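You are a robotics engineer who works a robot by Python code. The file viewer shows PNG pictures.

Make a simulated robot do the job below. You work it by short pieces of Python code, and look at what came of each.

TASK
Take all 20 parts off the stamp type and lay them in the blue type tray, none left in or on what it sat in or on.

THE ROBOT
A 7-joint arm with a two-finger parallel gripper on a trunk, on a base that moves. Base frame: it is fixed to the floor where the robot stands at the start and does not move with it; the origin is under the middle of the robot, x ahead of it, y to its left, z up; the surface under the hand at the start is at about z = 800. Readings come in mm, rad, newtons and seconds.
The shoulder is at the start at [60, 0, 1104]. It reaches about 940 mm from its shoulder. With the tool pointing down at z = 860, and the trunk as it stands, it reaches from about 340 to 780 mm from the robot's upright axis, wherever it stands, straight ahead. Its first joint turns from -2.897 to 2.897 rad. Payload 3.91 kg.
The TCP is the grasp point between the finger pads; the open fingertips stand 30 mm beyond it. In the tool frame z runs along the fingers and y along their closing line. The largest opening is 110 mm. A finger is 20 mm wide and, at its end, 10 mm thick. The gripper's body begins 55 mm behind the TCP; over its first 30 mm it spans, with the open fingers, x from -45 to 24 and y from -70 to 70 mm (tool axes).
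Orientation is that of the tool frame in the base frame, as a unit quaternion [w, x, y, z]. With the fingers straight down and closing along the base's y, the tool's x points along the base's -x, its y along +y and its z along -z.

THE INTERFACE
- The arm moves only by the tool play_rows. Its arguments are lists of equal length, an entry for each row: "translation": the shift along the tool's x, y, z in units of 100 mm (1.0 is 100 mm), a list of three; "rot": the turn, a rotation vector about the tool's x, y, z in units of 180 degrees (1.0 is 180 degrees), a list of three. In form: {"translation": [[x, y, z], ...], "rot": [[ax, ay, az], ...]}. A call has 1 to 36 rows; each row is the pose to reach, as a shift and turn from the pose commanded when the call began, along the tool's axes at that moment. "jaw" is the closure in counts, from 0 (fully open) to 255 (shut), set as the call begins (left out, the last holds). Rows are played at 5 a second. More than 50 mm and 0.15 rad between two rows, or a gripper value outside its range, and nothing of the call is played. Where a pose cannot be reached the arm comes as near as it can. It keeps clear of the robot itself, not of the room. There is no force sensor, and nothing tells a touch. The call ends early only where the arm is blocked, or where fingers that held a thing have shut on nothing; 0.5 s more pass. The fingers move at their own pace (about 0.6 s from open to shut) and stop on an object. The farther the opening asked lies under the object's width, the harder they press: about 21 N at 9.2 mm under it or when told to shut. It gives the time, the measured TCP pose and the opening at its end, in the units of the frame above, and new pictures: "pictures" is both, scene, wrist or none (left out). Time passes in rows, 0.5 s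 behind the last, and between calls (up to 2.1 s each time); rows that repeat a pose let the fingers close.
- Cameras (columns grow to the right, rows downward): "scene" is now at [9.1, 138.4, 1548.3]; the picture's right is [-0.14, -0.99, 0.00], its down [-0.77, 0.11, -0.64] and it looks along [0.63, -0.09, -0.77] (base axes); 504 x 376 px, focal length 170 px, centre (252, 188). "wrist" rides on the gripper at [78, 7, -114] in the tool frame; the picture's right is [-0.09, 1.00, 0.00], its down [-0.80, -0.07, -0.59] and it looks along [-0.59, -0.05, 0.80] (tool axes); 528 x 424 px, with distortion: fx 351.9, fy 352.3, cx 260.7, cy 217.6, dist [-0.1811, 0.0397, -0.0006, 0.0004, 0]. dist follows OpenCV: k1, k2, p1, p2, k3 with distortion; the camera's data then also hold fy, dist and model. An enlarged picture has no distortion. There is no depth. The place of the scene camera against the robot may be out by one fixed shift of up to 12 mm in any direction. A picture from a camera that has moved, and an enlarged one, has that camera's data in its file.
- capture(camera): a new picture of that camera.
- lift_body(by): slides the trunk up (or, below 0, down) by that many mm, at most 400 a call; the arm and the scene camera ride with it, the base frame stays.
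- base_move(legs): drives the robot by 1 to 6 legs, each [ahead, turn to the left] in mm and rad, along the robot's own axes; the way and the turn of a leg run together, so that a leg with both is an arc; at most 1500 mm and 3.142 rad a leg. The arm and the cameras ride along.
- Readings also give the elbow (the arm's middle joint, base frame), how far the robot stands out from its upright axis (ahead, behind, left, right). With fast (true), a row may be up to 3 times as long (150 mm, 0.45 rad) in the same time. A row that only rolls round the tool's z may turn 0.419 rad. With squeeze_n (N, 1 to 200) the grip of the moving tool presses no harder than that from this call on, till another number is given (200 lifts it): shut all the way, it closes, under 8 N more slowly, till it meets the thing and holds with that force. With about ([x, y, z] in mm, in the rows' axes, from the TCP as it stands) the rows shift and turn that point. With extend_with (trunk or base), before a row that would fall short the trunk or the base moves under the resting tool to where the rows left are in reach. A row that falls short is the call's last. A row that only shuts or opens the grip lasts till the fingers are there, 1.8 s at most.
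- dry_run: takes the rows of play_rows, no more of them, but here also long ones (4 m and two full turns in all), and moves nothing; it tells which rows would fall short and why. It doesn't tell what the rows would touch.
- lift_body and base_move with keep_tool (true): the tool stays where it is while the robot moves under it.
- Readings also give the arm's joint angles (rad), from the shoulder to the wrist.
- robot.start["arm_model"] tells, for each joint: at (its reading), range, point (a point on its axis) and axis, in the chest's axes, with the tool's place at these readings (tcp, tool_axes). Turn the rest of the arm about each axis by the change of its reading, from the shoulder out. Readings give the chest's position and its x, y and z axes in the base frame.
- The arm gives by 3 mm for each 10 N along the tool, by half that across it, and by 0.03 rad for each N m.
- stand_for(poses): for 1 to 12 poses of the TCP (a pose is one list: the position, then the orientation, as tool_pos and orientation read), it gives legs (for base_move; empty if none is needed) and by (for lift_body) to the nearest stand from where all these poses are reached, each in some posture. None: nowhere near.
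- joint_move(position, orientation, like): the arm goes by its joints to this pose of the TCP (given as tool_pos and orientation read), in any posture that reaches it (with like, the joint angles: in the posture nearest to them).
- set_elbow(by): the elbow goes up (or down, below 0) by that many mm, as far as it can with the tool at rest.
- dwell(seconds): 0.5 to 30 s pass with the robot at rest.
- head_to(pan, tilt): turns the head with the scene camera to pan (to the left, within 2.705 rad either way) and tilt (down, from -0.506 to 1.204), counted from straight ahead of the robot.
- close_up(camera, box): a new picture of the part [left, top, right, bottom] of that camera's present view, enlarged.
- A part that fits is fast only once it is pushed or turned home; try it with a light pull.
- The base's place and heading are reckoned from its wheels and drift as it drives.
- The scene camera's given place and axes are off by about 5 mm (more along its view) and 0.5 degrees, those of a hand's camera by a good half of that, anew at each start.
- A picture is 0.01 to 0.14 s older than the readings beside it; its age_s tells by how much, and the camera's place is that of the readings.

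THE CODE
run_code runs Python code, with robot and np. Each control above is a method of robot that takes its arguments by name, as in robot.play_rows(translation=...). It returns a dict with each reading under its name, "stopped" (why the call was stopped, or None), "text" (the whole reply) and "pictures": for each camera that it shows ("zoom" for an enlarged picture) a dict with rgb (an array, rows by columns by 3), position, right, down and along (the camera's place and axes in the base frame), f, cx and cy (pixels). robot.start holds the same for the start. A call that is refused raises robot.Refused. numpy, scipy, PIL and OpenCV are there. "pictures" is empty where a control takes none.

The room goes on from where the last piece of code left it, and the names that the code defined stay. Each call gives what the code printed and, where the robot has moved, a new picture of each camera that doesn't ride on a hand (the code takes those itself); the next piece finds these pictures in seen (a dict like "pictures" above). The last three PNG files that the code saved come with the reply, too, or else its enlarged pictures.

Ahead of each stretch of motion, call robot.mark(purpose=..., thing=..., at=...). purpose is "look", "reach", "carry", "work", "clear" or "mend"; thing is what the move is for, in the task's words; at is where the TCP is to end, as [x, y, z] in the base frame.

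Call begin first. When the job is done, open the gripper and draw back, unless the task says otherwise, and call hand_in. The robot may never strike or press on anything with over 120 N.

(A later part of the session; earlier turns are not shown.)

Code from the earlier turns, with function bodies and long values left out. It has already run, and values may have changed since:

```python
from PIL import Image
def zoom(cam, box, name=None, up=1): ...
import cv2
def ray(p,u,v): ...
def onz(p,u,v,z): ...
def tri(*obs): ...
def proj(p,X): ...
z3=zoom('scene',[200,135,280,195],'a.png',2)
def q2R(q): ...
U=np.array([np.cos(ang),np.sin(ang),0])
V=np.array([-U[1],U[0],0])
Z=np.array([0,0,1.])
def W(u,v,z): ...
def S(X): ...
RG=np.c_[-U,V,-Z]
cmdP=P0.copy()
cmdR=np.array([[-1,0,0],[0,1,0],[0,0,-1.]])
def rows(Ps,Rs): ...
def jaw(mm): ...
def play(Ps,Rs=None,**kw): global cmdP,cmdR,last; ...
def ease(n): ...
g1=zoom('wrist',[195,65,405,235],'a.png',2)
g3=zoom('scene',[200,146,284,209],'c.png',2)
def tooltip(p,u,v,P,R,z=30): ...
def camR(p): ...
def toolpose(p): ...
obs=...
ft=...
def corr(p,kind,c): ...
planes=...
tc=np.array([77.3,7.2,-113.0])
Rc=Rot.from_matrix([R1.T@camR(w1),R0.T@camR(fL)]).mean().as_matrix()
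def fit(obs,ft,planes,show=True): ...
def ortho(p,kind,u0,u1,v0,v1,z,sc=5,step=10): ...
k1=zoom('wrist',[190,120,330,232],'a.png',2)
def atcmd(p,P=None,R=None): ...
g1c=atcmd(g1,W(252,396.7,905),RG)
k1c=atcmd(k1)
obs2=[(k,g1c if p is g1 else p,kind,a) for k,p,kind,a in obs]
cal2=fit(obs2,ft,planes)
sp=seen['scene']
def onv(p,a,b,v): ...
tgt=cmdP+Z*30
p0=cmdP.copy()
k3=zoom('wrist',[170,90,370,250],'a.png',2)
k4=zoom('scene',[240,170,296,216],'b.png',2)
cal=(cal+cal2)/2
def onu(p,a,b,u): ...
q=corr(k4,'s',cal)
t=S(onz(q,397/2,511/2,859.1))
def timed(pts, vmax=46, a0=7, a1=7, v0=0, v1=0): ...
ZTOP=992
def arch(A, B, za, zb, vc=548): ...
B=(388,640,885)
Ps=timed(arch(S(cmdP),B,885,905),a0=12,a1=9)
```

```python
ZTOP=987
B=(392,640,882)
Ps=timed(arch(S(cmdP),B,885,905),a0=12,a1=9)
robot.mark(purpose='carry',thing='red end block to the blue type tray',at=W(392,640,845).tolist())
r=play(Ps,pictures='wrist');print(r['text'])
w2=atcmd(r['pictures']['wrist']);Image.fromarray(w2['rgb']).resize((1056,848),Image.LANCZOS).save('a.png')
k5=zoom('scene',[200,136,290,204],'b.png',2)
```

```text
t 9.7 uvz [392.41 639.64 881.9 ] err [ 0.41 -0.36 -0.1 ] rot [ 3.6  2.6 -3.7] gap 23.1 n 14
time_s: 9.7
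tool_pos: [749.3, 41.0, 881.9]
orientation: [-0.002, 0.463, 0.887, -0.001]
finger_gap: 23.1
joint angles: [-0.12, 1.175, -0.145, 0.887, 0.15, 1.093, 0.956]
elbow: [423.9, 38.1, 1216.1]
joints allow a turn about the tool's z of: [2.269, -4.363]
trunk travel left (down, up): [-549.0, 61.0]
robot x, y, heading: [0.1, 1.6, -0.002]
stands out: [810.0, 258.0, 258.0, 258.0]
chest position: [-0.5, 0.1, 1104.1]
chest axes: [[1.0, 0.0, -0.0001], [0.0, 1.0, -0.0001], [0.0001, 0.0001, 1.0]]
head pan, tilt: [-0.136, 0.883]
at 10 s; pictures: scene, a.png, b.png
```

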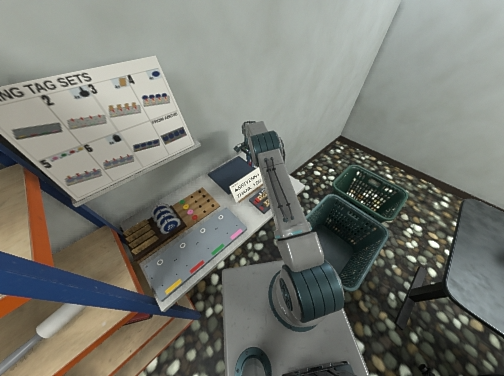

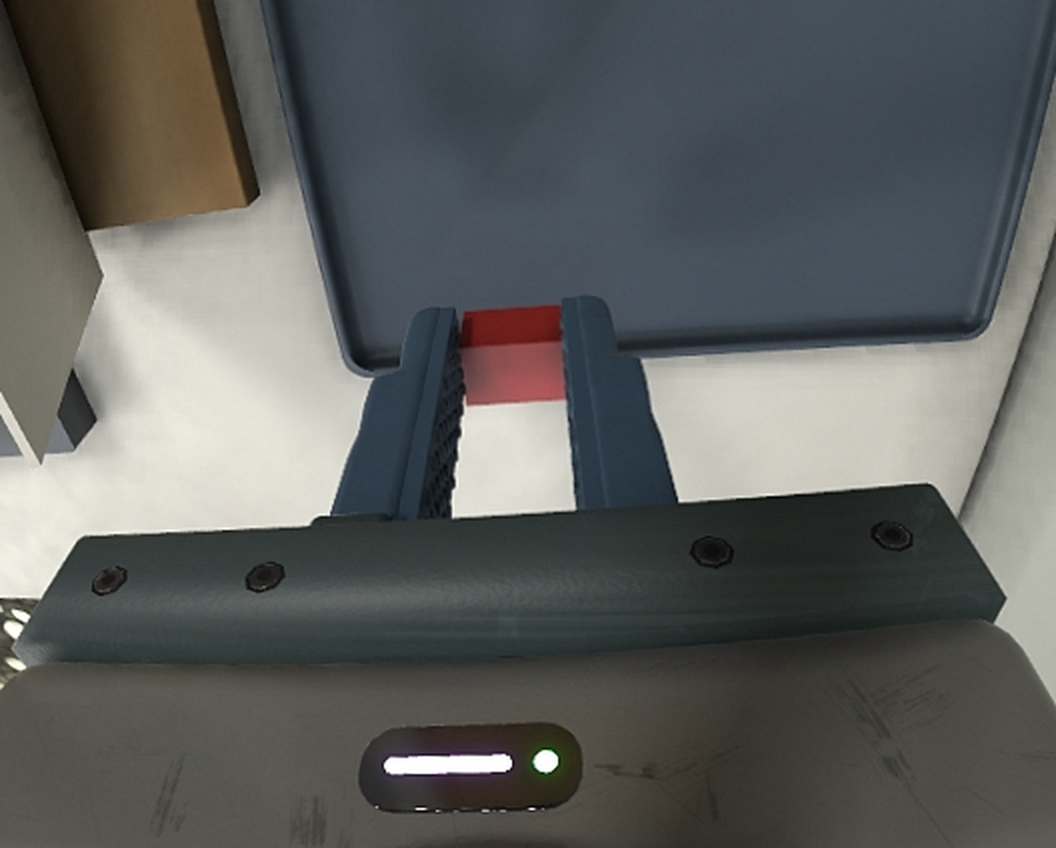

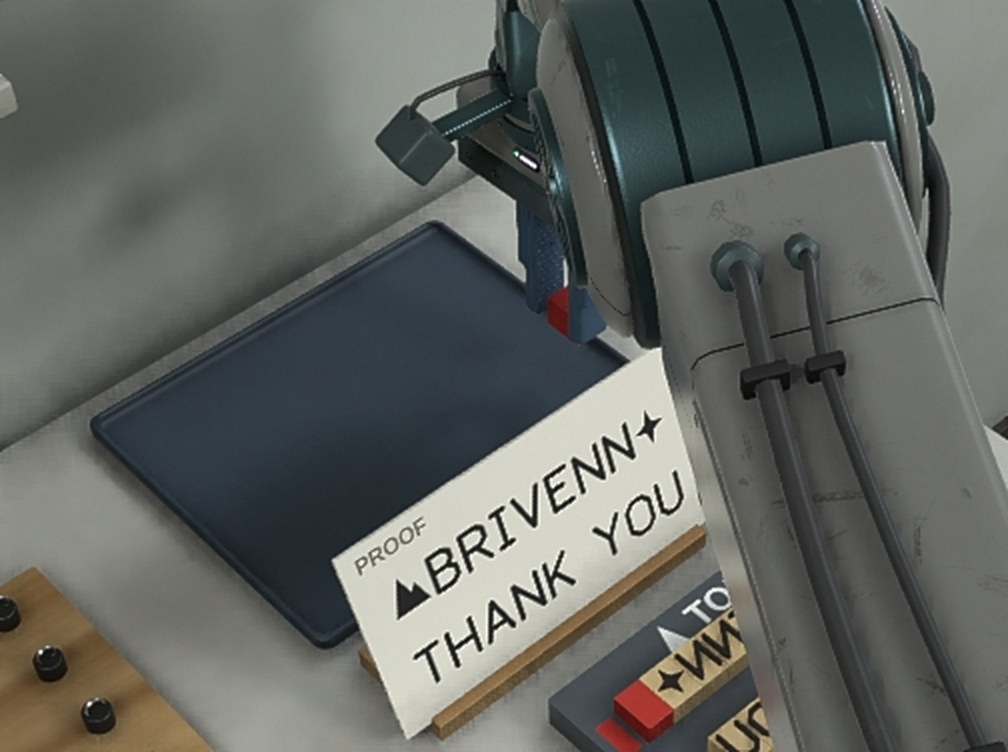

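```python
qw=corr(w2,'w',cal);qs=corr(k5,'s',cal)
X,e=tri((qw,41/2,463/2),(corr(z3,'s',cal),756/2,396/2));print('card TR',S(X),e)
X,e=tri((qw,103/2,275/2),(corr(z3,'s',cal),808/2,597/2));print('card BR',S(X),e)
X,e=tri((qw,984/2,335/2),(qs,434/2,221/2));print('tray far corner',S(X),e)
for a in [(352,372),(263,5),(800,349),(1040,130)]: print(S(onz(qw,a[0]/2,a[1]/2,X[2])))
for a in [(80,537),(932,484)]: print('body',tooltip(qw,a[0]/2,a[1]/2,cmdP,cmdR,-55))
def toolx(p,u,v,x):
    o,d=ray(p,u,v);o=cmdR.T@(o-cmdP);d=cmdR.T@d;return o+d*(x-o[0])/d[0]
for a in [(1005,598),(1005,625),(1050,690),(0,690)]: print('body2',toolx(qw,a[0]/2,a[1]/2,22),toolx(qw,a[0]/2,a[1]/2,28))
print('table level?',S(onu(qw,260/2,194/2,S(onz(qw,249/2,206/2,812))[0])))
zoom('wrist',[440,110,528,180],'a.png',2);zoom('wrist',[140,130,228,200],'b.png',2);
```

```text
card TR [381.1  552.33 903.45] [0.4801644674362919, 0.48016446743611274]
card BR [380.8  512.58 805.24] [0.2929350990021335, 0.2929350990020596]
tray far corner [427.16 795.4  802.75] [0.5619494712920029, 0.5619494712920075]
[425.54 583.85 802.75]
[315.2  583.13 802.75]
[429.08 729.48 802.75]
[359.43 796.09 802.75]
body [ 23.33 -53.4  -55.  ]
body [ 23.32  53.96 -55.  ]
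body2 [ 22.    55.01 -72.04] [ 28.    50.23 -76.58]
body2 [ 22.    53.23 -75.39] [ 28.    48.64 -79.57]
body2 [ 22.    53.94 -83.37] [ 28.    49.27 -86.71]
body2 [ 22.   -52.96 -77.93] [ 28.   -46.38 -81.84]
table level? [364.78 569.15 801.1 ]
at 10 s; pictures: a.png, b.png
```

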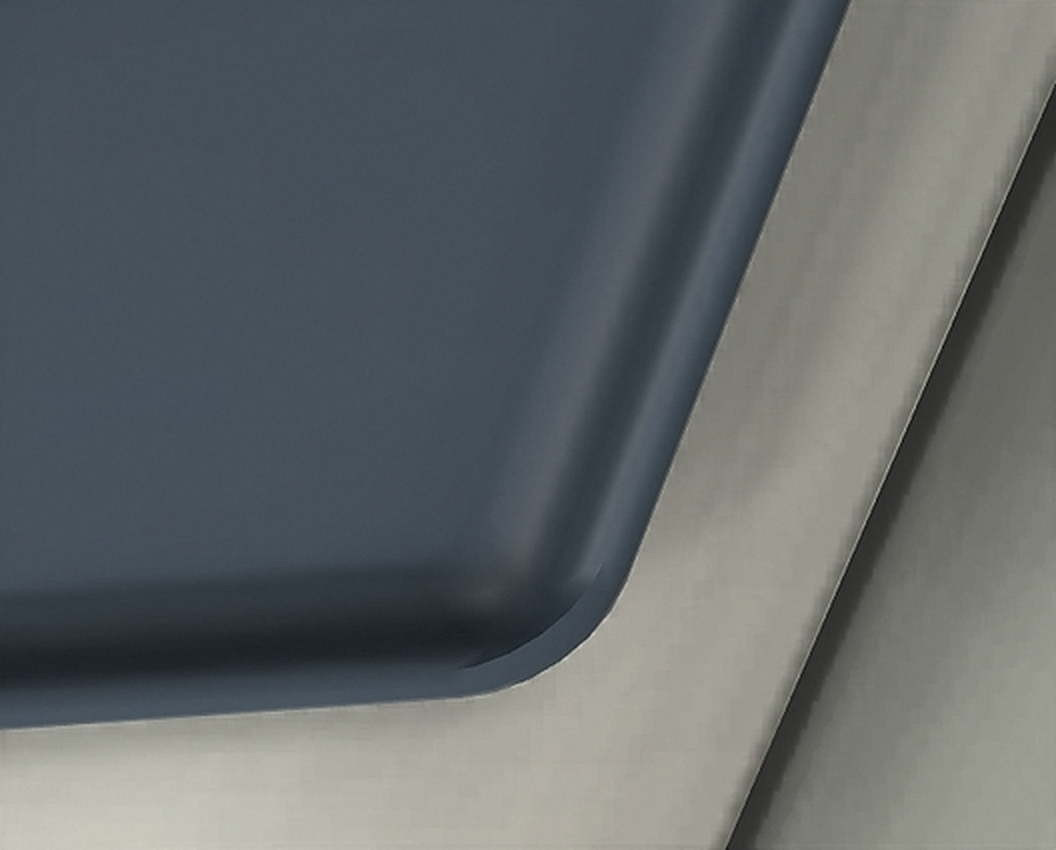

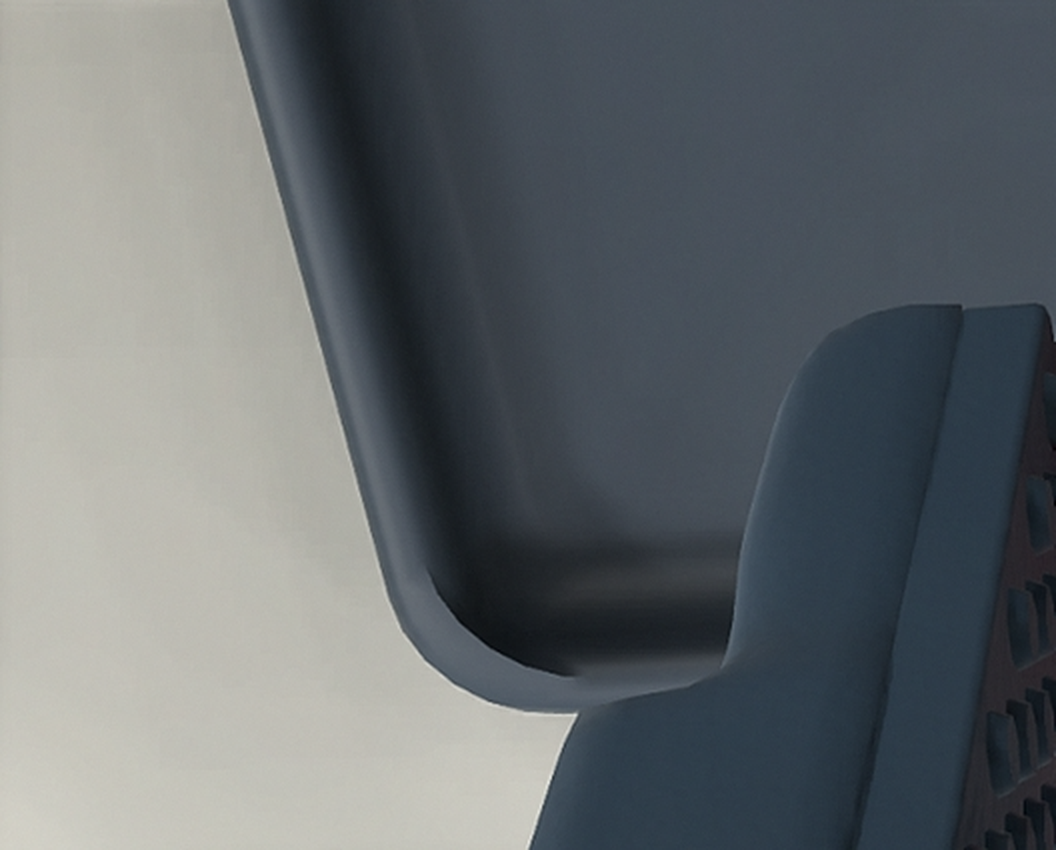

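```python
tgt=W(393,632,843.5)
robot.mark(purpose='carry',thing='red end block to the blue type tray',at=tgt.tolist())
p0=cmdP.copy()
r=play([p0+(tgt-p0)*t for t in (.15,.45,.75,.93,1)])
m1=zoom('wrist',[190,120,330,232],'a.png',2)
robot.mark(purpose='clear',thing='red end block',at=tgt.tolist())
r=play([cmdP],jaw=jaw(32))
m2=zoom('wrist',[190,120,330,232],'b.png',2)
```

```text
t 11.0 uvz [392.4  634.18 848.9 ] err [-0.6   2.18  5.4 ] rot [ 0.   0.  -5.5] gap 23.1 n 5
t 11.6 uvz [393.92 632.16 843.1 ] err [ 0.92  0.16 -0.4 ] rot [ 0.   0.  -5.5] gap 31.7 n 1
at 12 s; pictures: scene, a.png, b.png
```

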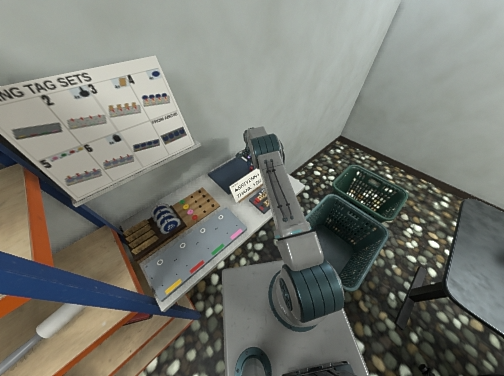

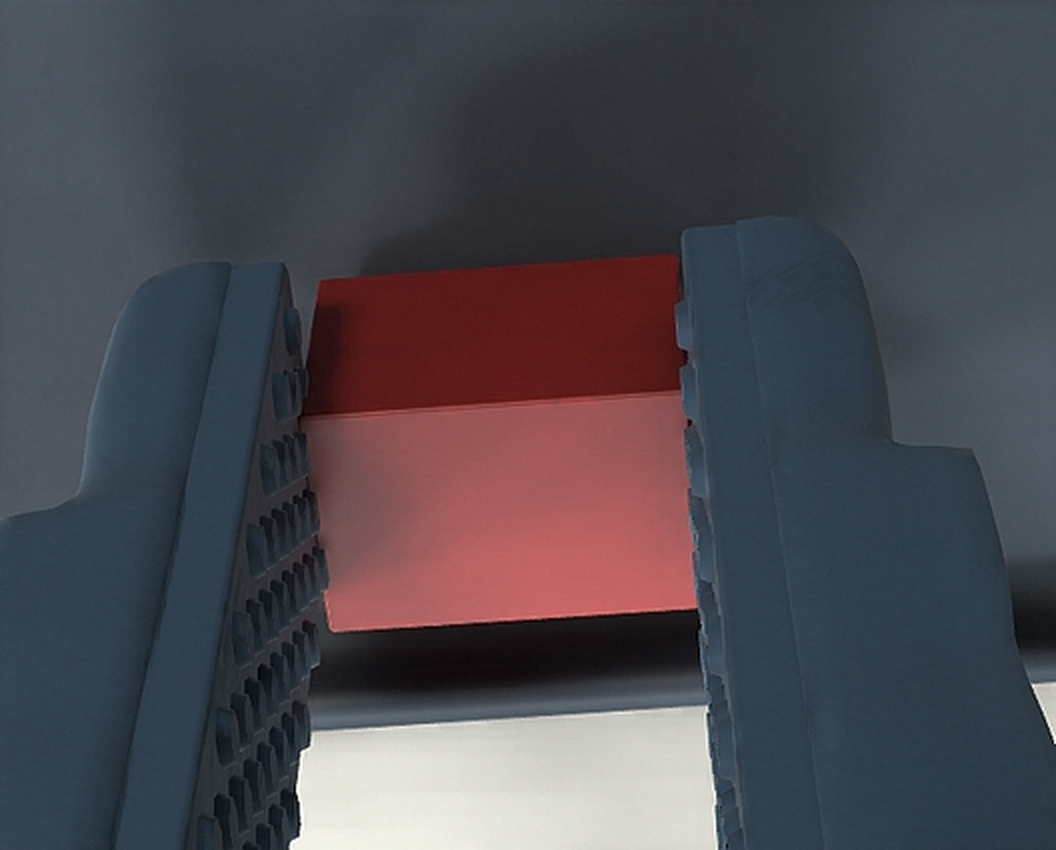

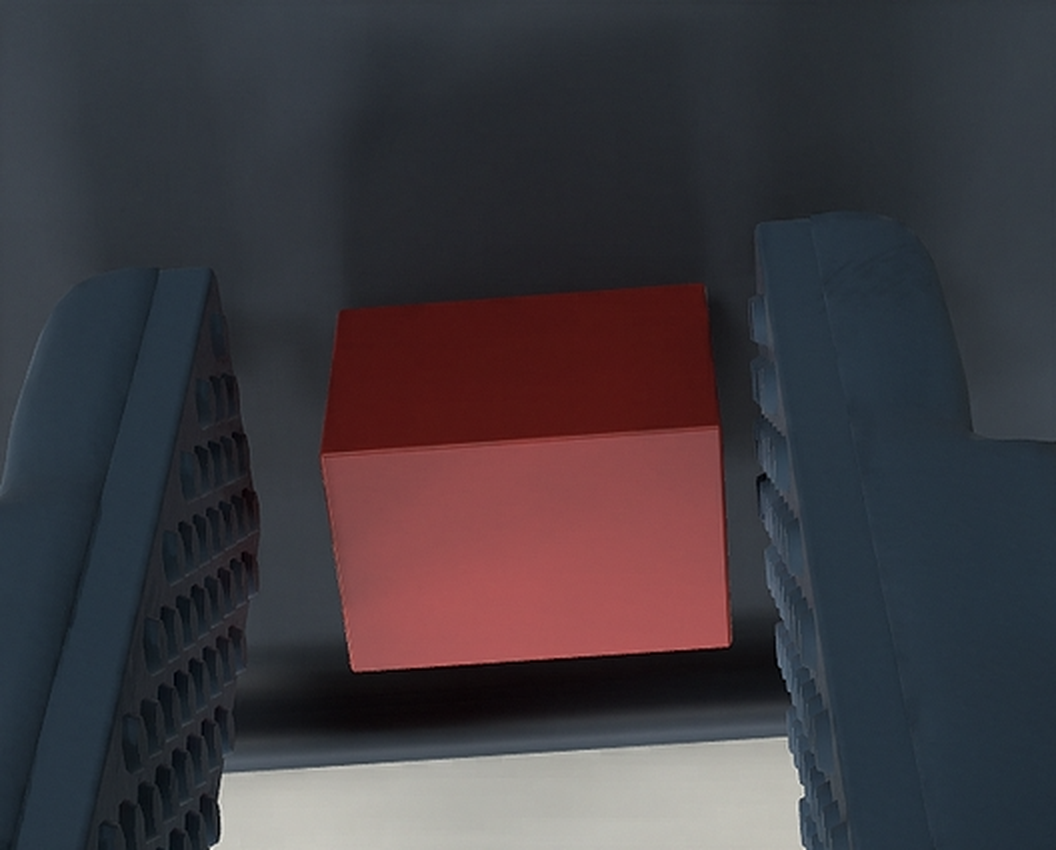

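```python
q=corr(atcmd(m2),'w',cal)
for z in (820,822,824,826,828):
    c=[S(onz(q,a[0]/2,a[1]/2,z)) for a in [(321,454),(721,426),(732,647),(352,673)]]
    print(z,c[0],c[1][1]-c[0][1],c[3][0]-c[0][0],S(onu(q,338/2,311/2,c[0][0])))
q1=corr(k1c,'w',cal)
c=[S(onz(q1,a[0]/2,a[1]/2,829.1)) for a in [(303,420),(692,393),(703,611),(335,636)]];print(c[0],c[1][1]-c[0][1],c[3][0]-c[0][0])
for z in (803,808,813,818): print(z,S(onz(q,500/2,755/2,z)),S(onz(qw,800/2,349/2,z)),S(onz(qs,620/2,352/2,z)))
zoom('scene',[232,150,272,180],'a.png',2)
zoom('scene',[246,180,286,214],'b.png',2)
r=robot.capture(camera='wrist');w3=atcmd(r['pictures']['wrist']);Image.fromarray(w3['rgb']).resize((1056,848),Image.LANCZOS).save('c.png')
```

```text
820 [393.06 621.26 820.  ] 24.523804057227494 16.423117917797185 [393.06 621.1  800.95]
822 [391.92 621.55 822.  ] 24.16999179936022 16.186176682328266 [391.92 621.4  803.22]
824 [390.78 621.84 824.  ] 23.81617954149283 15.949235446859404 [390.78 621.7  805.5 ]
826 [389.63 622.14 826.  ] 23.462367283625667 15.712294211390486 [389.63 621.99 807.77]
828 [388.49 622.43 828.  ] 23.108555025758392 15.475352975921624 [388.49 622.29 810.05]
[249.   383.06 829.1 ] 23.462492869966923 15.769066689598588
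803 [429.56 628.57 803.  ] [428.93 729.38 803.  ] [429.93 637.05 803.  ]
808 [425.85 628.98 808.  ] [425.95 727.32 808.  ] [426.29 633.35 808.  ]
813 [422.14 629.4  813.  ] [422.96 725.27 813.  ] [422.65 629.65 813.  ]
818 [418.43 629.82 818.  ] [419.98 723.21 818.  ] [419.02 625.95 818.  ]
at 12 s; pictures: a.png, b.png, c.png
```

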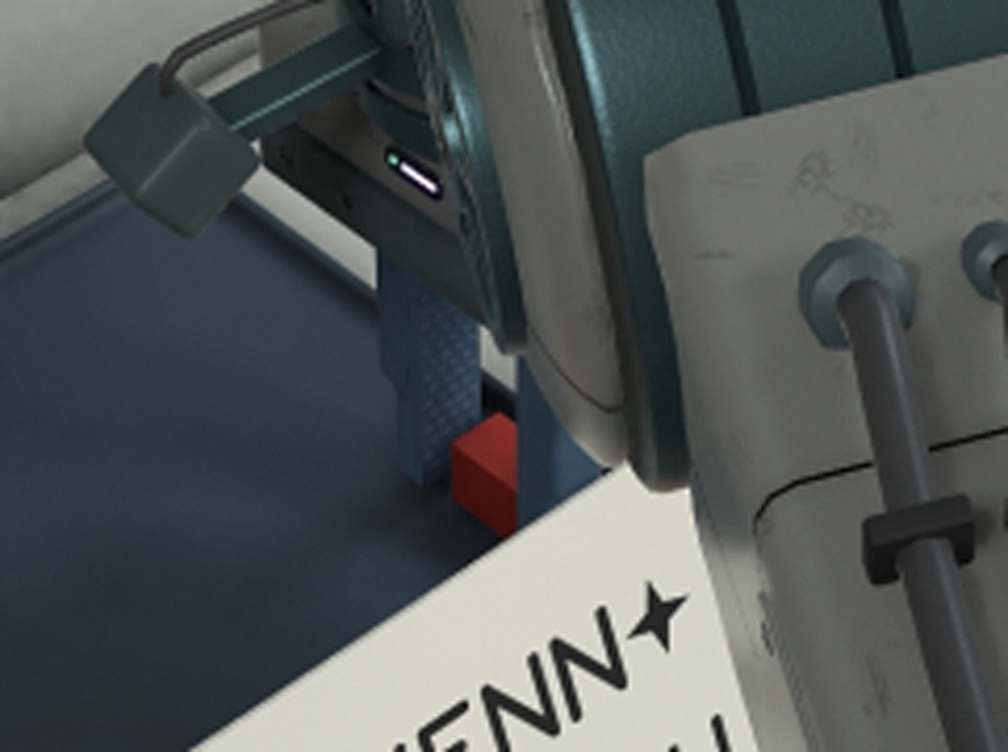

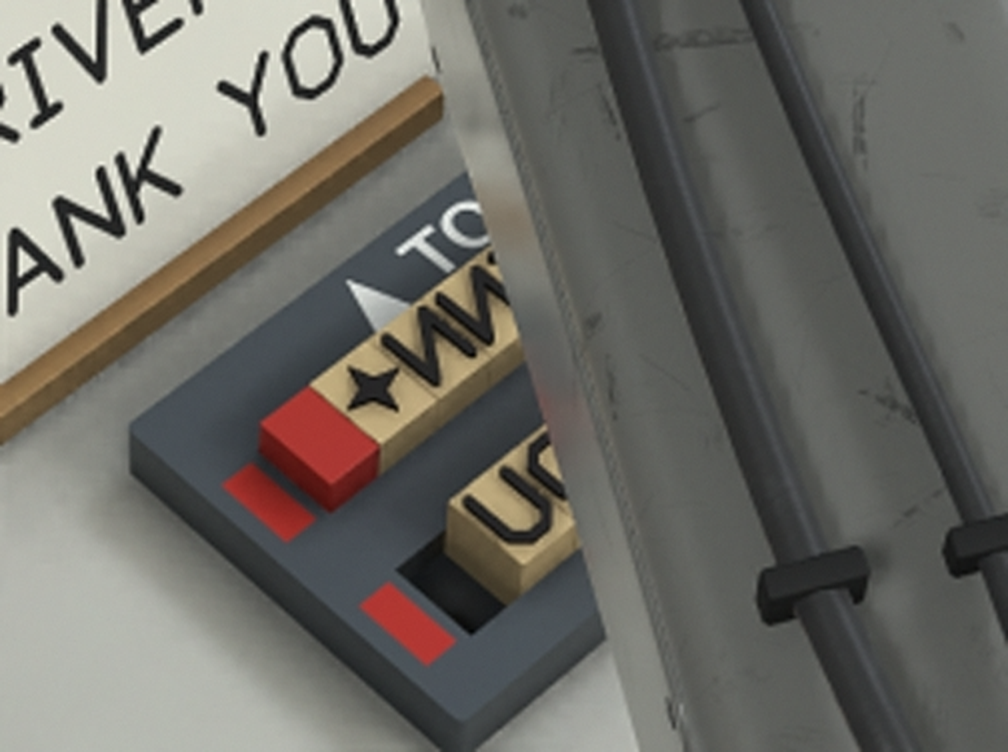

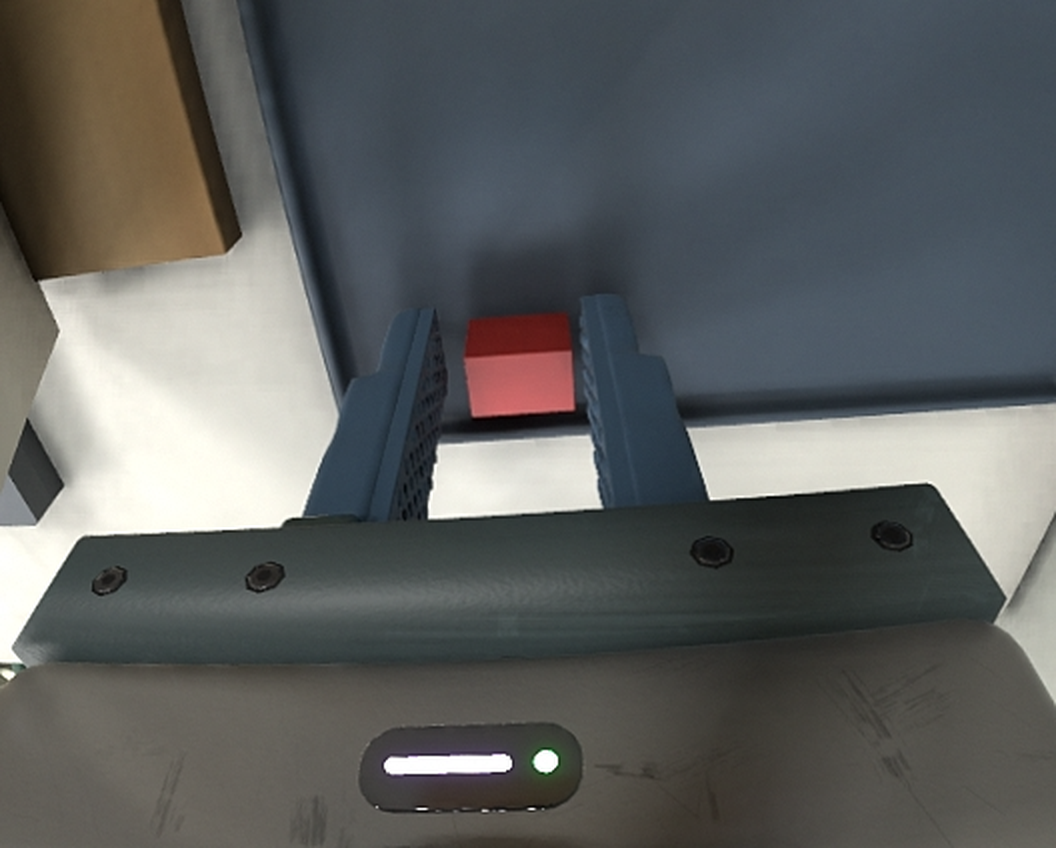

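```python
bn={2:[248,264,281.3,300.2,318.2,331.5,348.5,366.3,385.3,403.5,420.2],1:[248,264,282.6,300.6,318.5,334.5,353.3,366,383,400.3,420.2]}
nm={2:['red end block','U','O','Y','space','K','N','A','H','T'],1:['red end block','star','N','N','E','V','I','R','B','mountain']}
vrow={2:394.8,1:440.5};vtray={2:630,1:676};ZG=851.5;ZP=849.0
def label(row,i): return ('red end block' if i==0 else 'type piece '+nm[row][i])+(' of the near row' if row==2 else ' of the far row')
def slot(row,i):
    b=bn[row];u0=393 if row==2 else 391
    return (u0-(b[i]-b[0])-4.4*i,vtray[row],ZP)
def look(name='a.png'):
    p=atcmd(zoom('wrist',[170,90,370,250]));u,v,z=S(cmdP)
    im=ortho(p,'w',u-30,u+40,v-25,v+25,829.7,sc=10)
    cv2.line(im,(400,0),(400,500),(0,255,255),1);cv2.line(im,(0,250),(700,250),(0,255,255),1)
    o=np.zeros((500,1230,3),np.uint8);o[:,:700]=im[:500,:700];o[:425,702:]=p['rgb'][:425,:528]
    Image.fromarray(o).save(name);return p
def goto(row,i):
    B=(bn[row][i+1]-12,vrow[row],ZG)
    robot.mark(purpose='reach',thing=label(row,i),at=W(*B).tolist())
    r=play(timed(arch(S(cmdP),B,885,900),a0=11,a1=7),jaw=jaw(32))
    assert not r['stopped']
def move(row,i):
    r=play([cmdP],jaw=255)
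    assert 20<r['finger_gap']<26,r['text']
    B=slot(row,i)
    robot.mark(purpose='carry',thing=label(row,i)+' to the blue type tray',at=W(*B).tolist())
    r=play(timed(arch(S(cmdP),B,885,900),a0=6,a1=7))
    assert not r['stopped'] and r['finger_gap']>20
    a=zoom('wrist',[170,90,370,250])
    robot.mark(purpose='clear',thing=label(row,i),at=W(*B).tolist())
    r=play([cmdP],jaw=jaw(32))
    b=zoom('wrist',[170,90,370,250])
    return np.hstack([a['rgb'],b['rgb']])
goto(2,1);look()
zoom('scene',[200,146,284,209],'b.png',2);
```

```text
t 15.1 uvz [268.34 395.84 851.3 ] err [-0.96  1.04 -0.2 ] rot [ 0.   0.  -5.5] gap 31.7 n 16
at 15 s; pictures: scene, a.png, b.png
```

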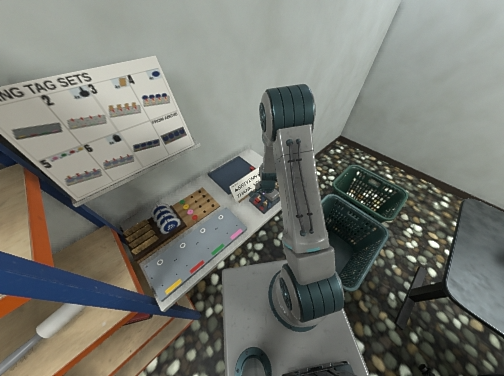

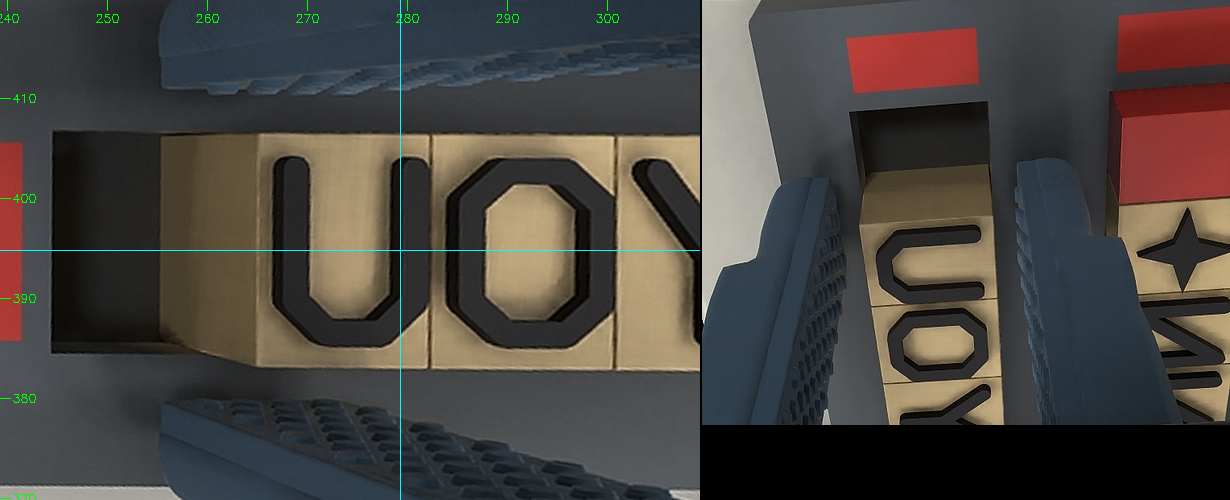

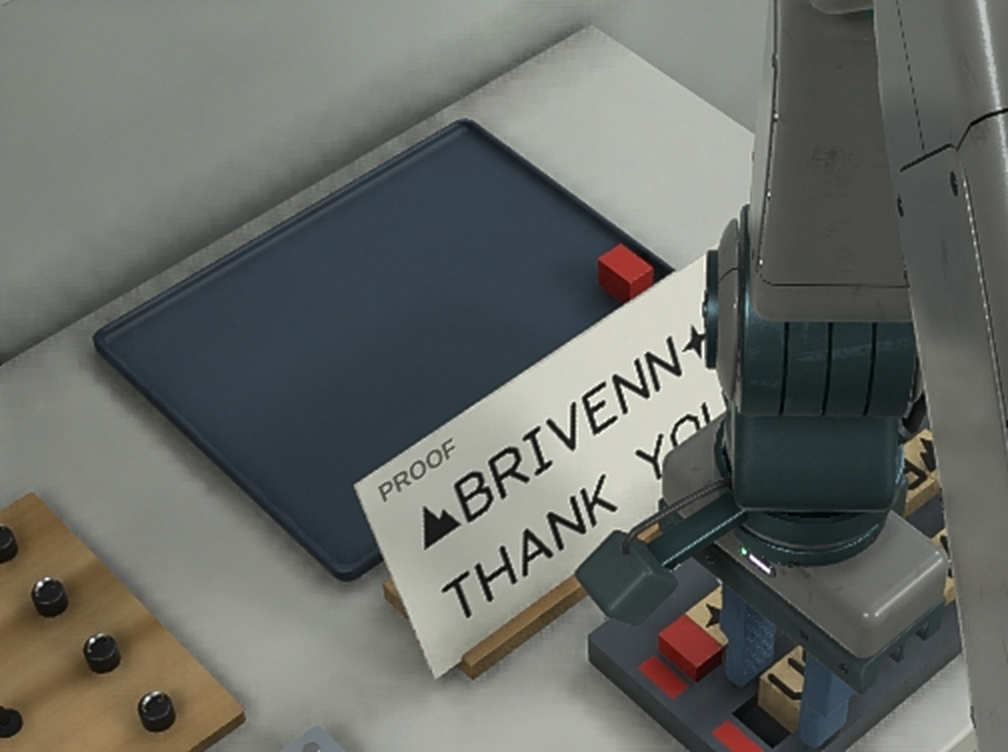

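```python
Image.fromarray(move(2,1)).save('c.png')
goto(2,2);look()
zoom('scene',[200,146,284,209],'b.png',2);
```

```text
t 15.7 uvz [268.42 395.78 851.5 ] err [-0.88  0.98  0.  ] rot [ 0.   0.  -5.5] gap 22.9 n 1
t 19.5 uvz [373.33 630.34 849.  ] err [0.73 0.34 0.  ] rot [ 0.   0.  -5.5] gap 22.9 n 17
t 20.1 uvz [373.25 630.4  848.8 ] err [ 0.65  0.4  -0.2 ] rot [ 0.   0.  -5.5] gap 31.9 n 1
t 23.6 uvz [288.19 393.42 851.4 ] err [-0.01 -1.38 -0.1 ] rot [ 0.   0.  -5.5] gap 31.9 n 16
at 24 s; pictures: scene, c.png, a.png, b.png
```

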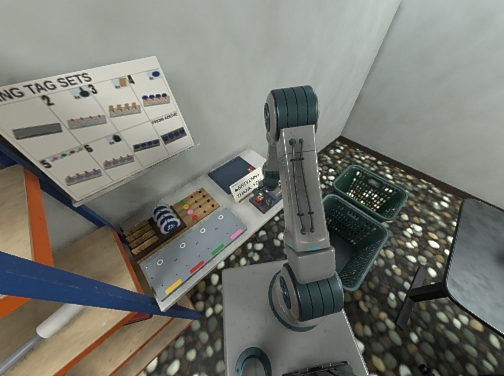

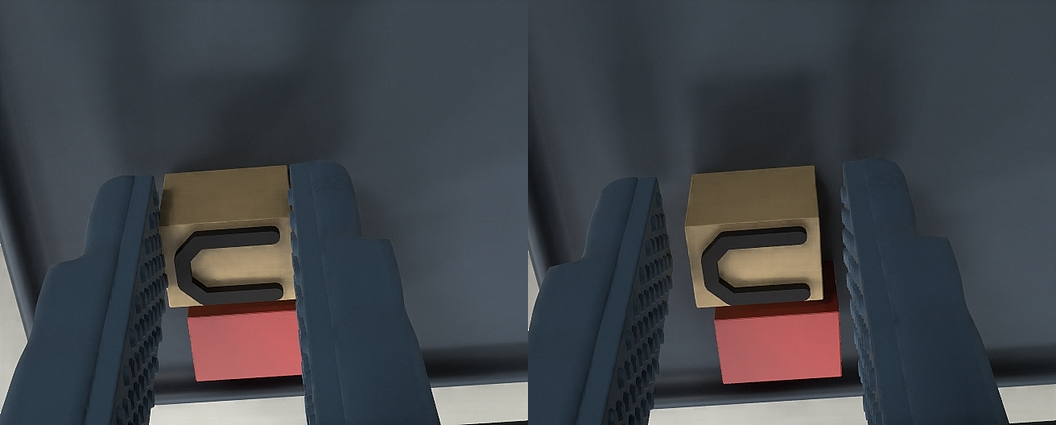

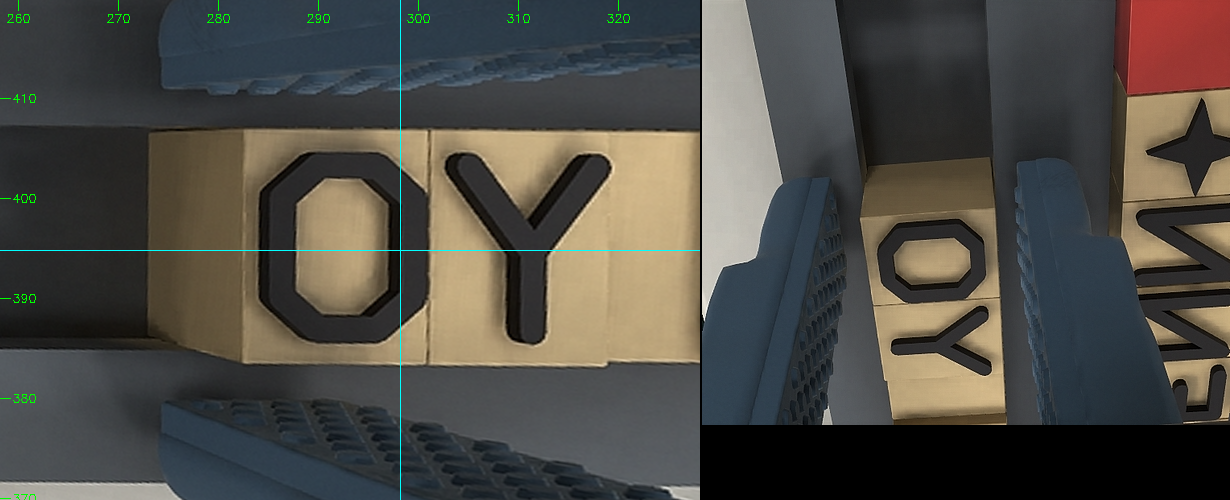

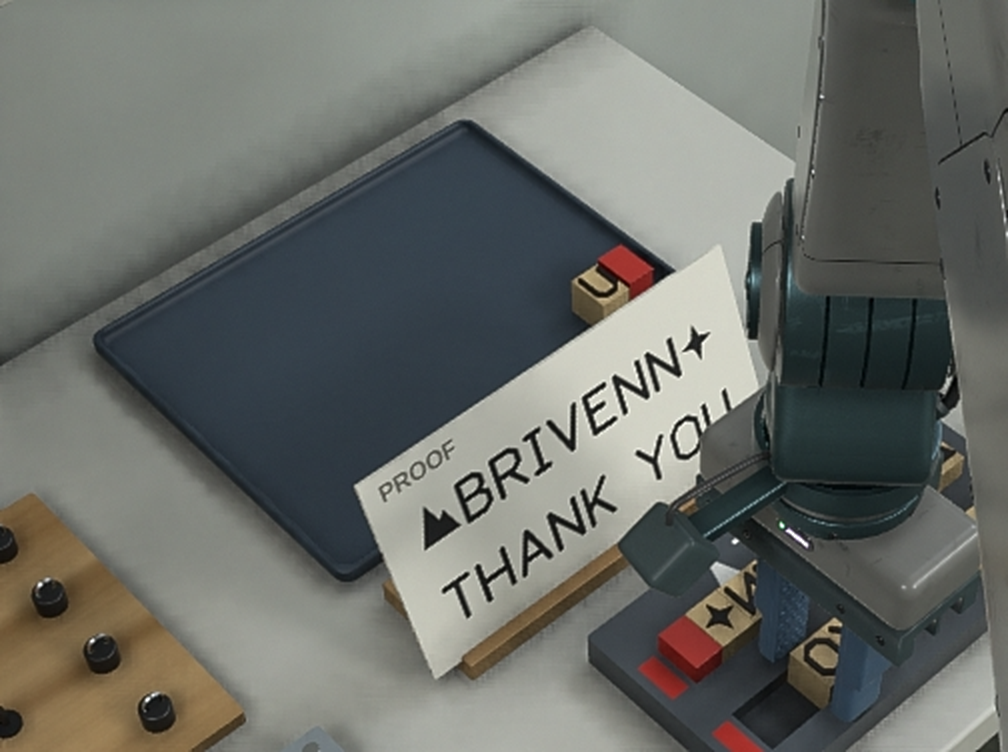

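```python
a=move(2,2);goto(2,3);b=move(2,3);goto(2,4)
Image.fromarray(np.vstack([a,b])).save('c.png');look()
zoom('scene',[200,146,284,209],'b.png',2);
```

```text
t 24.2 uvz [288.47 393.83 851.5 ] err [ 0.27 -0.97  0.  ] rot [ 0.   0.  -5.5] gap 23.1 n 1
t 28.1 uvz [351.32 631.21 849.5 ] err [0.42 1.21 0.5 ] rot [ 0.   0.  -5.5] gap 23.1 n 17
t 28.7 uvz [351.07 631.02 849.2 ] err [0.17 1.02 0.2 ] rot [ 0.   0.  -5.5] gap 32.1 n 1
t 32.1 uvz [306.06 394.31 850.1 ] err [-0.14 -0.49 -1.4 ] rot [ 0.   0.  -5.5] gap 32.1 n 15
t 32.6 uvz [305.7  393.96 850.3 ] err [-0.5  -0.84 -1.2 ] rot [ 0.   0.  -5.5] gap 23.0 n 1
t 36.4 uvz [326.79 630.19 848.7 ] err [-0.81  0.19 -0.3 ] rot [ 0.   0.  -5.5] gap 23.0 n 17
t 36.9 uvz [326.84 630.27 848.4 ] err [-0.76  0.27 -0.6 ] rot [ 0.   0.  -5.5] gap 32.3 n 1
t 40.4 uvz [318.27 394.02 851.7 ] err [-1.23 -0.78  0.2 ] rot [ 0.   0.  -5.5] gap 32.3 n 15
at 40 s; pictures: scene, c.png, a.png, b.png
```

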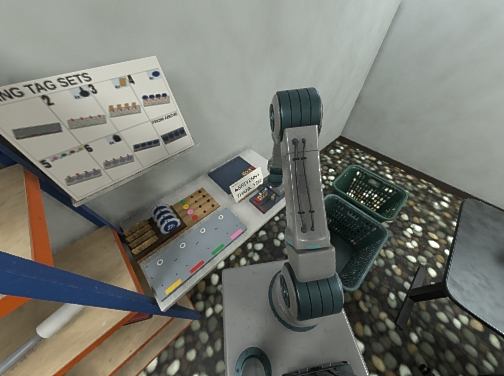

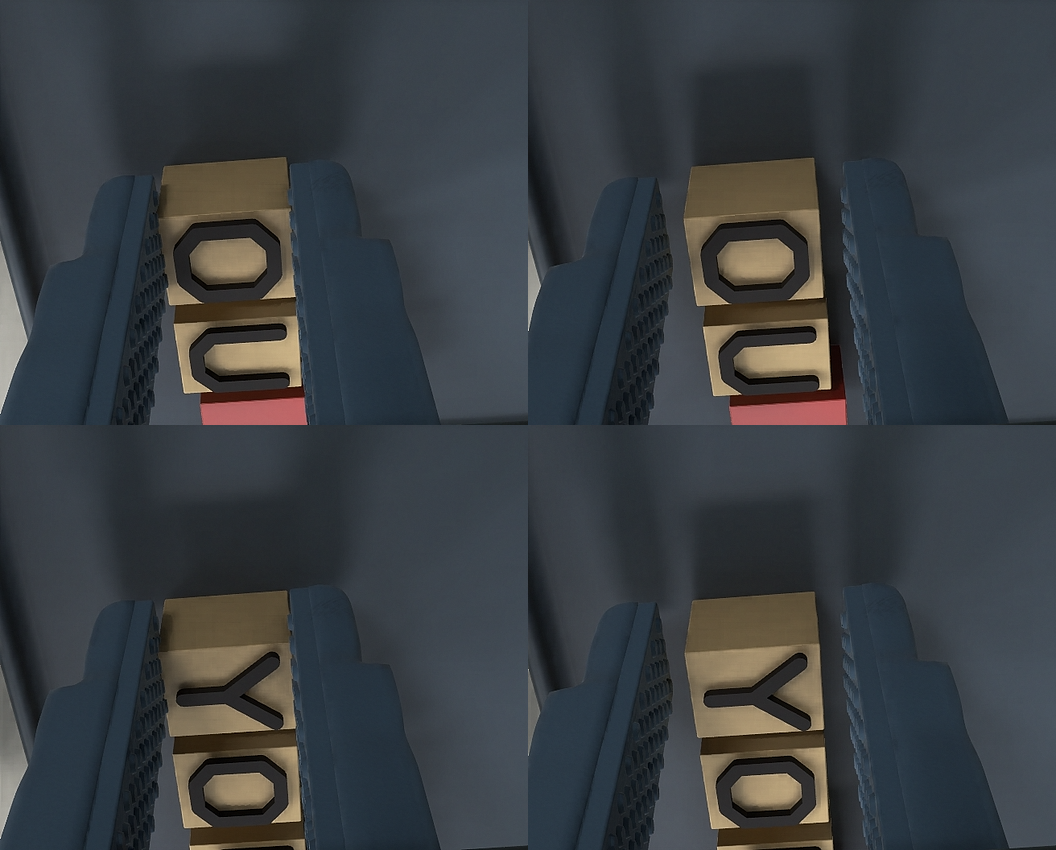

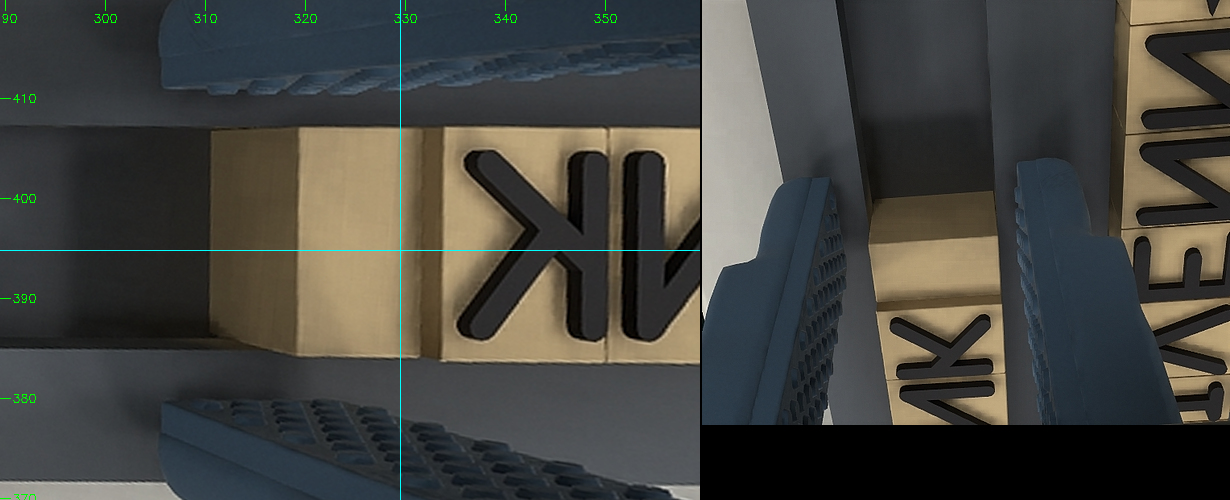

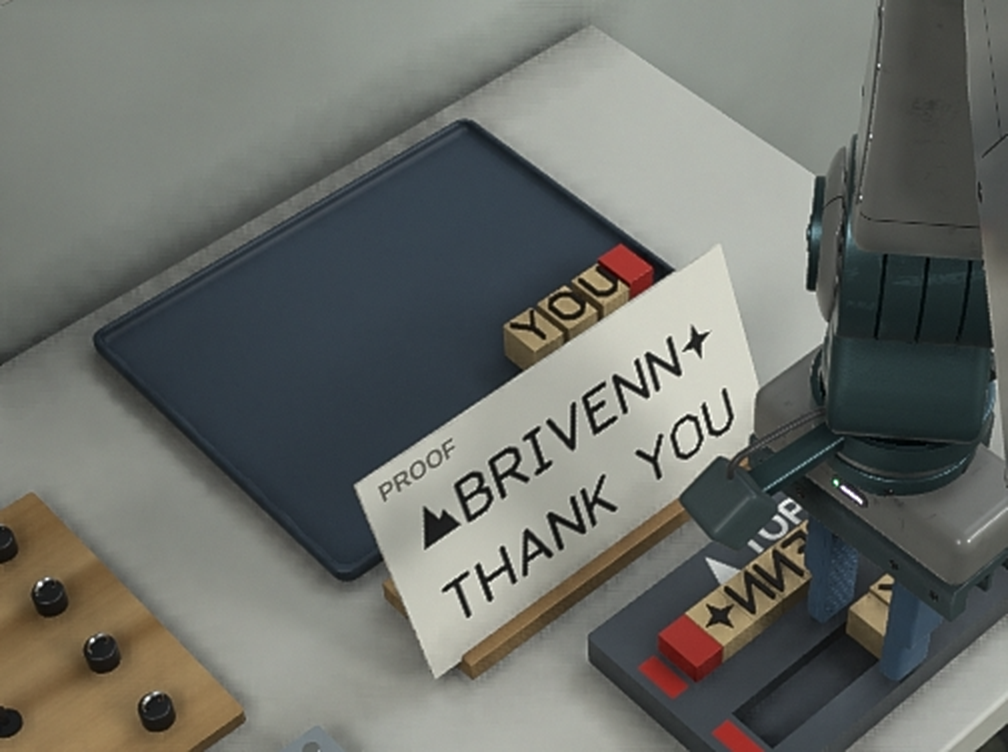

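```python
for k in range(4,11): bn[2][k]+=1.2
vrow[2]=395.4;ZP=849.3
a=move(2,4);goto(2,5);b=move(2,5);goto(2,6)
Image.fromarray(np.vstack([a,b])).save('c.png');look()
zoom('scene',[200,146,284,209],'b.png',2);
```

```text
t 41.0 uvz [317.85 394.31 851.7 ] err [-1.65 -0.49  0.2 ] rot [ 1.8 -0.9 -5.5] gap 23.0 n 1
t 44.7 uvz [303.73 630.08 849.2 ] err [-0.27  0.08 -0.1 ] rot [ 0.   0.  -5.5] gap 23.0 n 17
t 45.3 uvz [303.16 630.84 847.3 ] err [-0.84  0.84 -2.  ] rot [ 1.8 -0.9 -5.5] gap 32.2 n 1
t 48.6 uvz [338.5  396.21 850.6 ] err [ 0.8   0.81 -0.9 ] rot [ 1.8 -0.9 -5.5] gap 32.2 n 15
t 49.2 uvz [338.52 395.71 850.4 ] err [ 0.82  0.31 -1.1 ] rot [ 1.8 -0.9 -1. ] gap 23.5 n 1
t 53.0 uvz [285.03 629.76 848.3 ] err [-1.27 -0.24 -1.  ] rot [-1.8  0.9 -5.5] gap 23.1 n 17
t 53.6 uvz [284.95 629.81 848.5 ] err [-1.35 -0.19 -0.8 ] rot [-1.8  0.9 -5.5] gap 32.3 n 1
t 56.9 uvz [354.65 396.71 851.2 ] err [-0.85  1.31 -0.3 ] rot [ 1.9  3.5 -5.5] gap 32.3 n 15
at 57 s; pictures: scene, c.png, a.png, b.png
```

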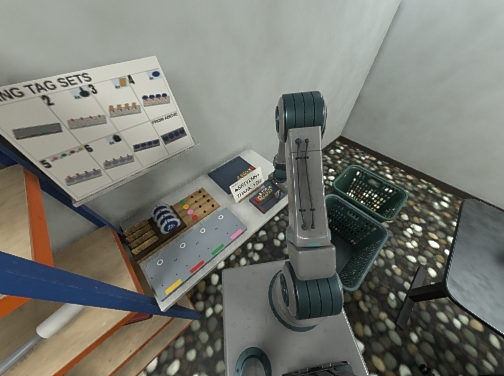

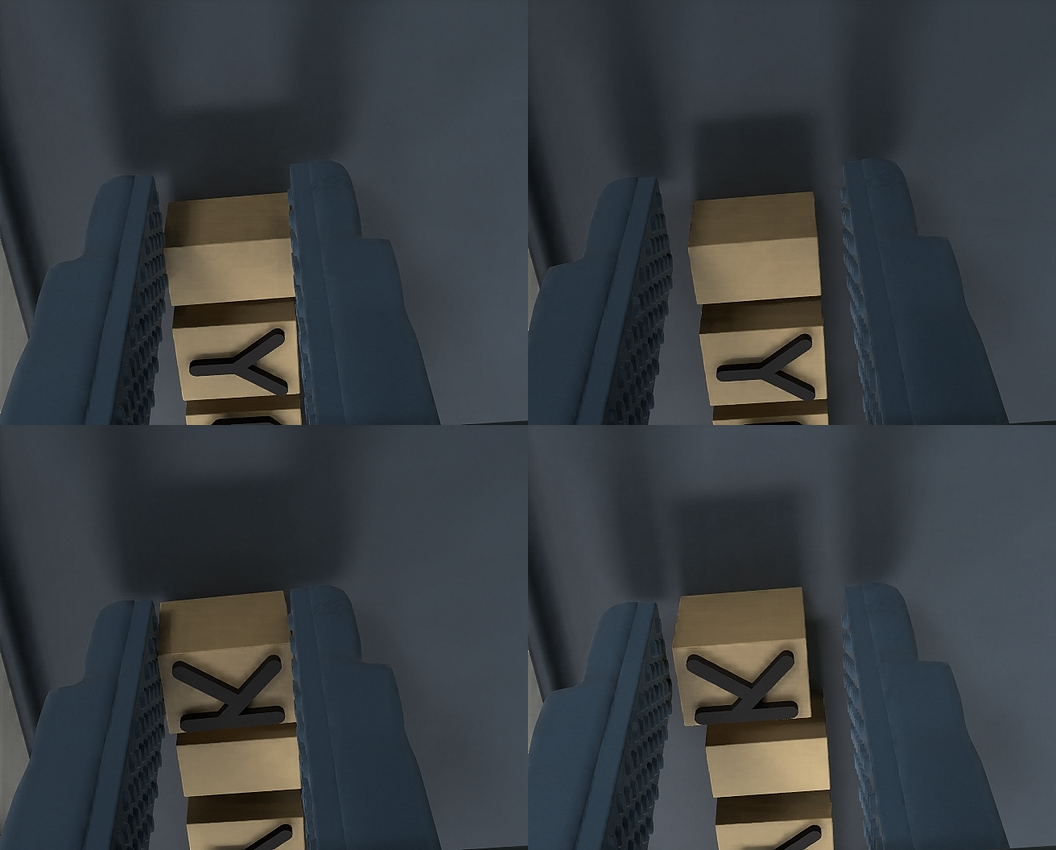

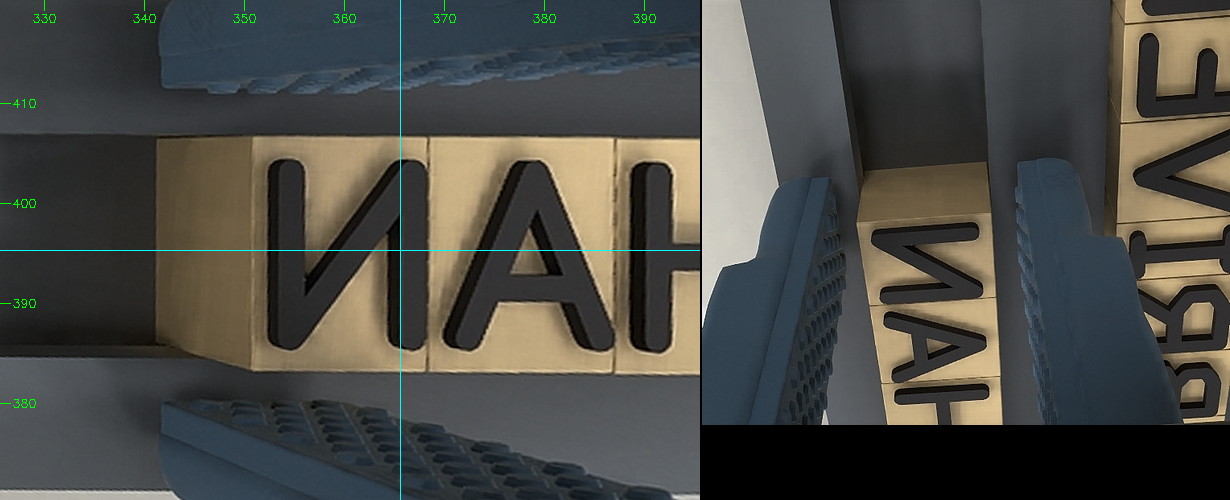

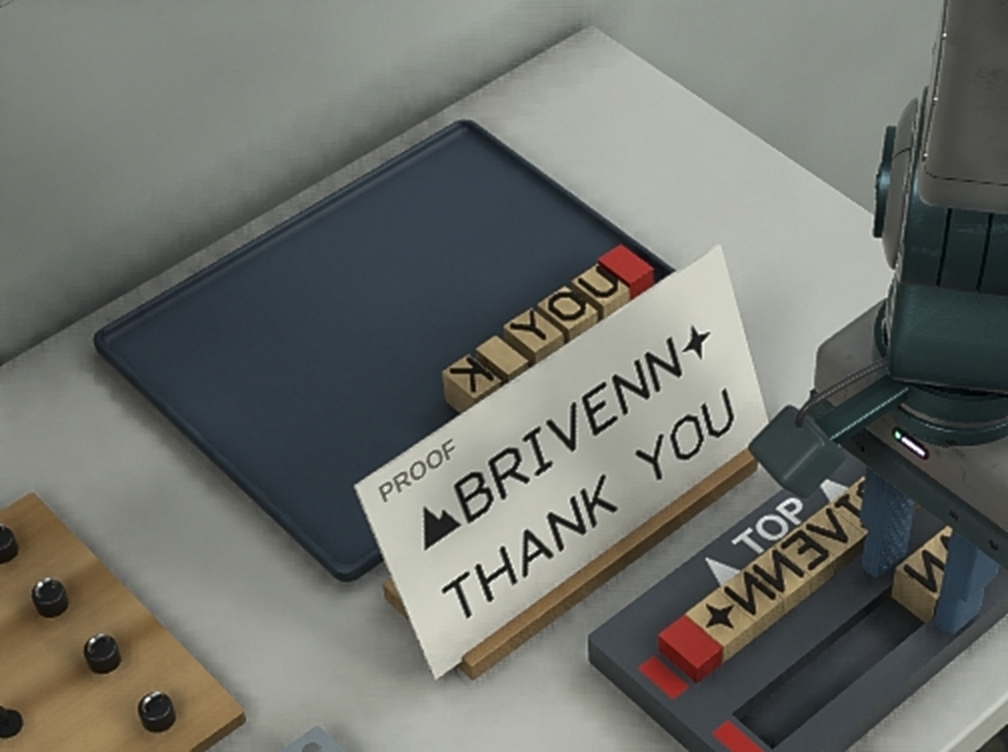

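```python
vrow[2]=394.8
a=move(2,6);goto(2,7);b=move(2,7);goto(2,8)
Image.fromarray(np.vstack([a,b])).save('c.png');look()
zoom('scene',[200,146,284,209],'b.png',2);
```

```text
t 57.5 uvz [354.56 396.4  851.3 ] err [-0.94  1.   -0.2 ] rot [ 1.9  3.5 -1. ] gap 23.1 n 1
t 61.3 uvz [265.12 630.15 847.8 ] err [ 0.22  0.15 -1.5 ] rot [ 1.8 -0.9 -2.8] gap 23.1 n 17
t 61.9 uvz [263.93 630.36 848.7 ] err [-0.97  0.36 -0.6 ] rot [ 1.8 -0.9 -2.8] gap 32.0 n 1
t 65.5 uvz [374.67 394.9  851.  ] err [ 0.17  0.1  -0.5 ] rot [ 2.7  0.8 -2.8] gap 32.0 n 16
t 66.1 uvz [374.73 394.98 850.9 ] err [ 0.23  0.18 -0.6 ] rot [ 2.7  0.8 -2.8] gap 23.2 n 1
t 70.1 uvz [243.06 629.72 849.5 ] err [ 0.36 -0.28  0.2 ] rot [ 2.7  0.8 -2.8] gap 23.2 n 18
t 70.6 uvz [242.98 629.78 849.4 ] err [ 0.28 -0.22  0.1 ] rot [ 2.7  0.8 -2.8] gap 31.9 n 1
t 74.3 uvz [392.6  393.93 851.3 ] err [-0.1  -0.87 -0.2 ] rot [ 2.7  0.8 -2.8] gap 31.9 n 16
at 74 s; pictures: scene, c.png, a.png, b.png
```

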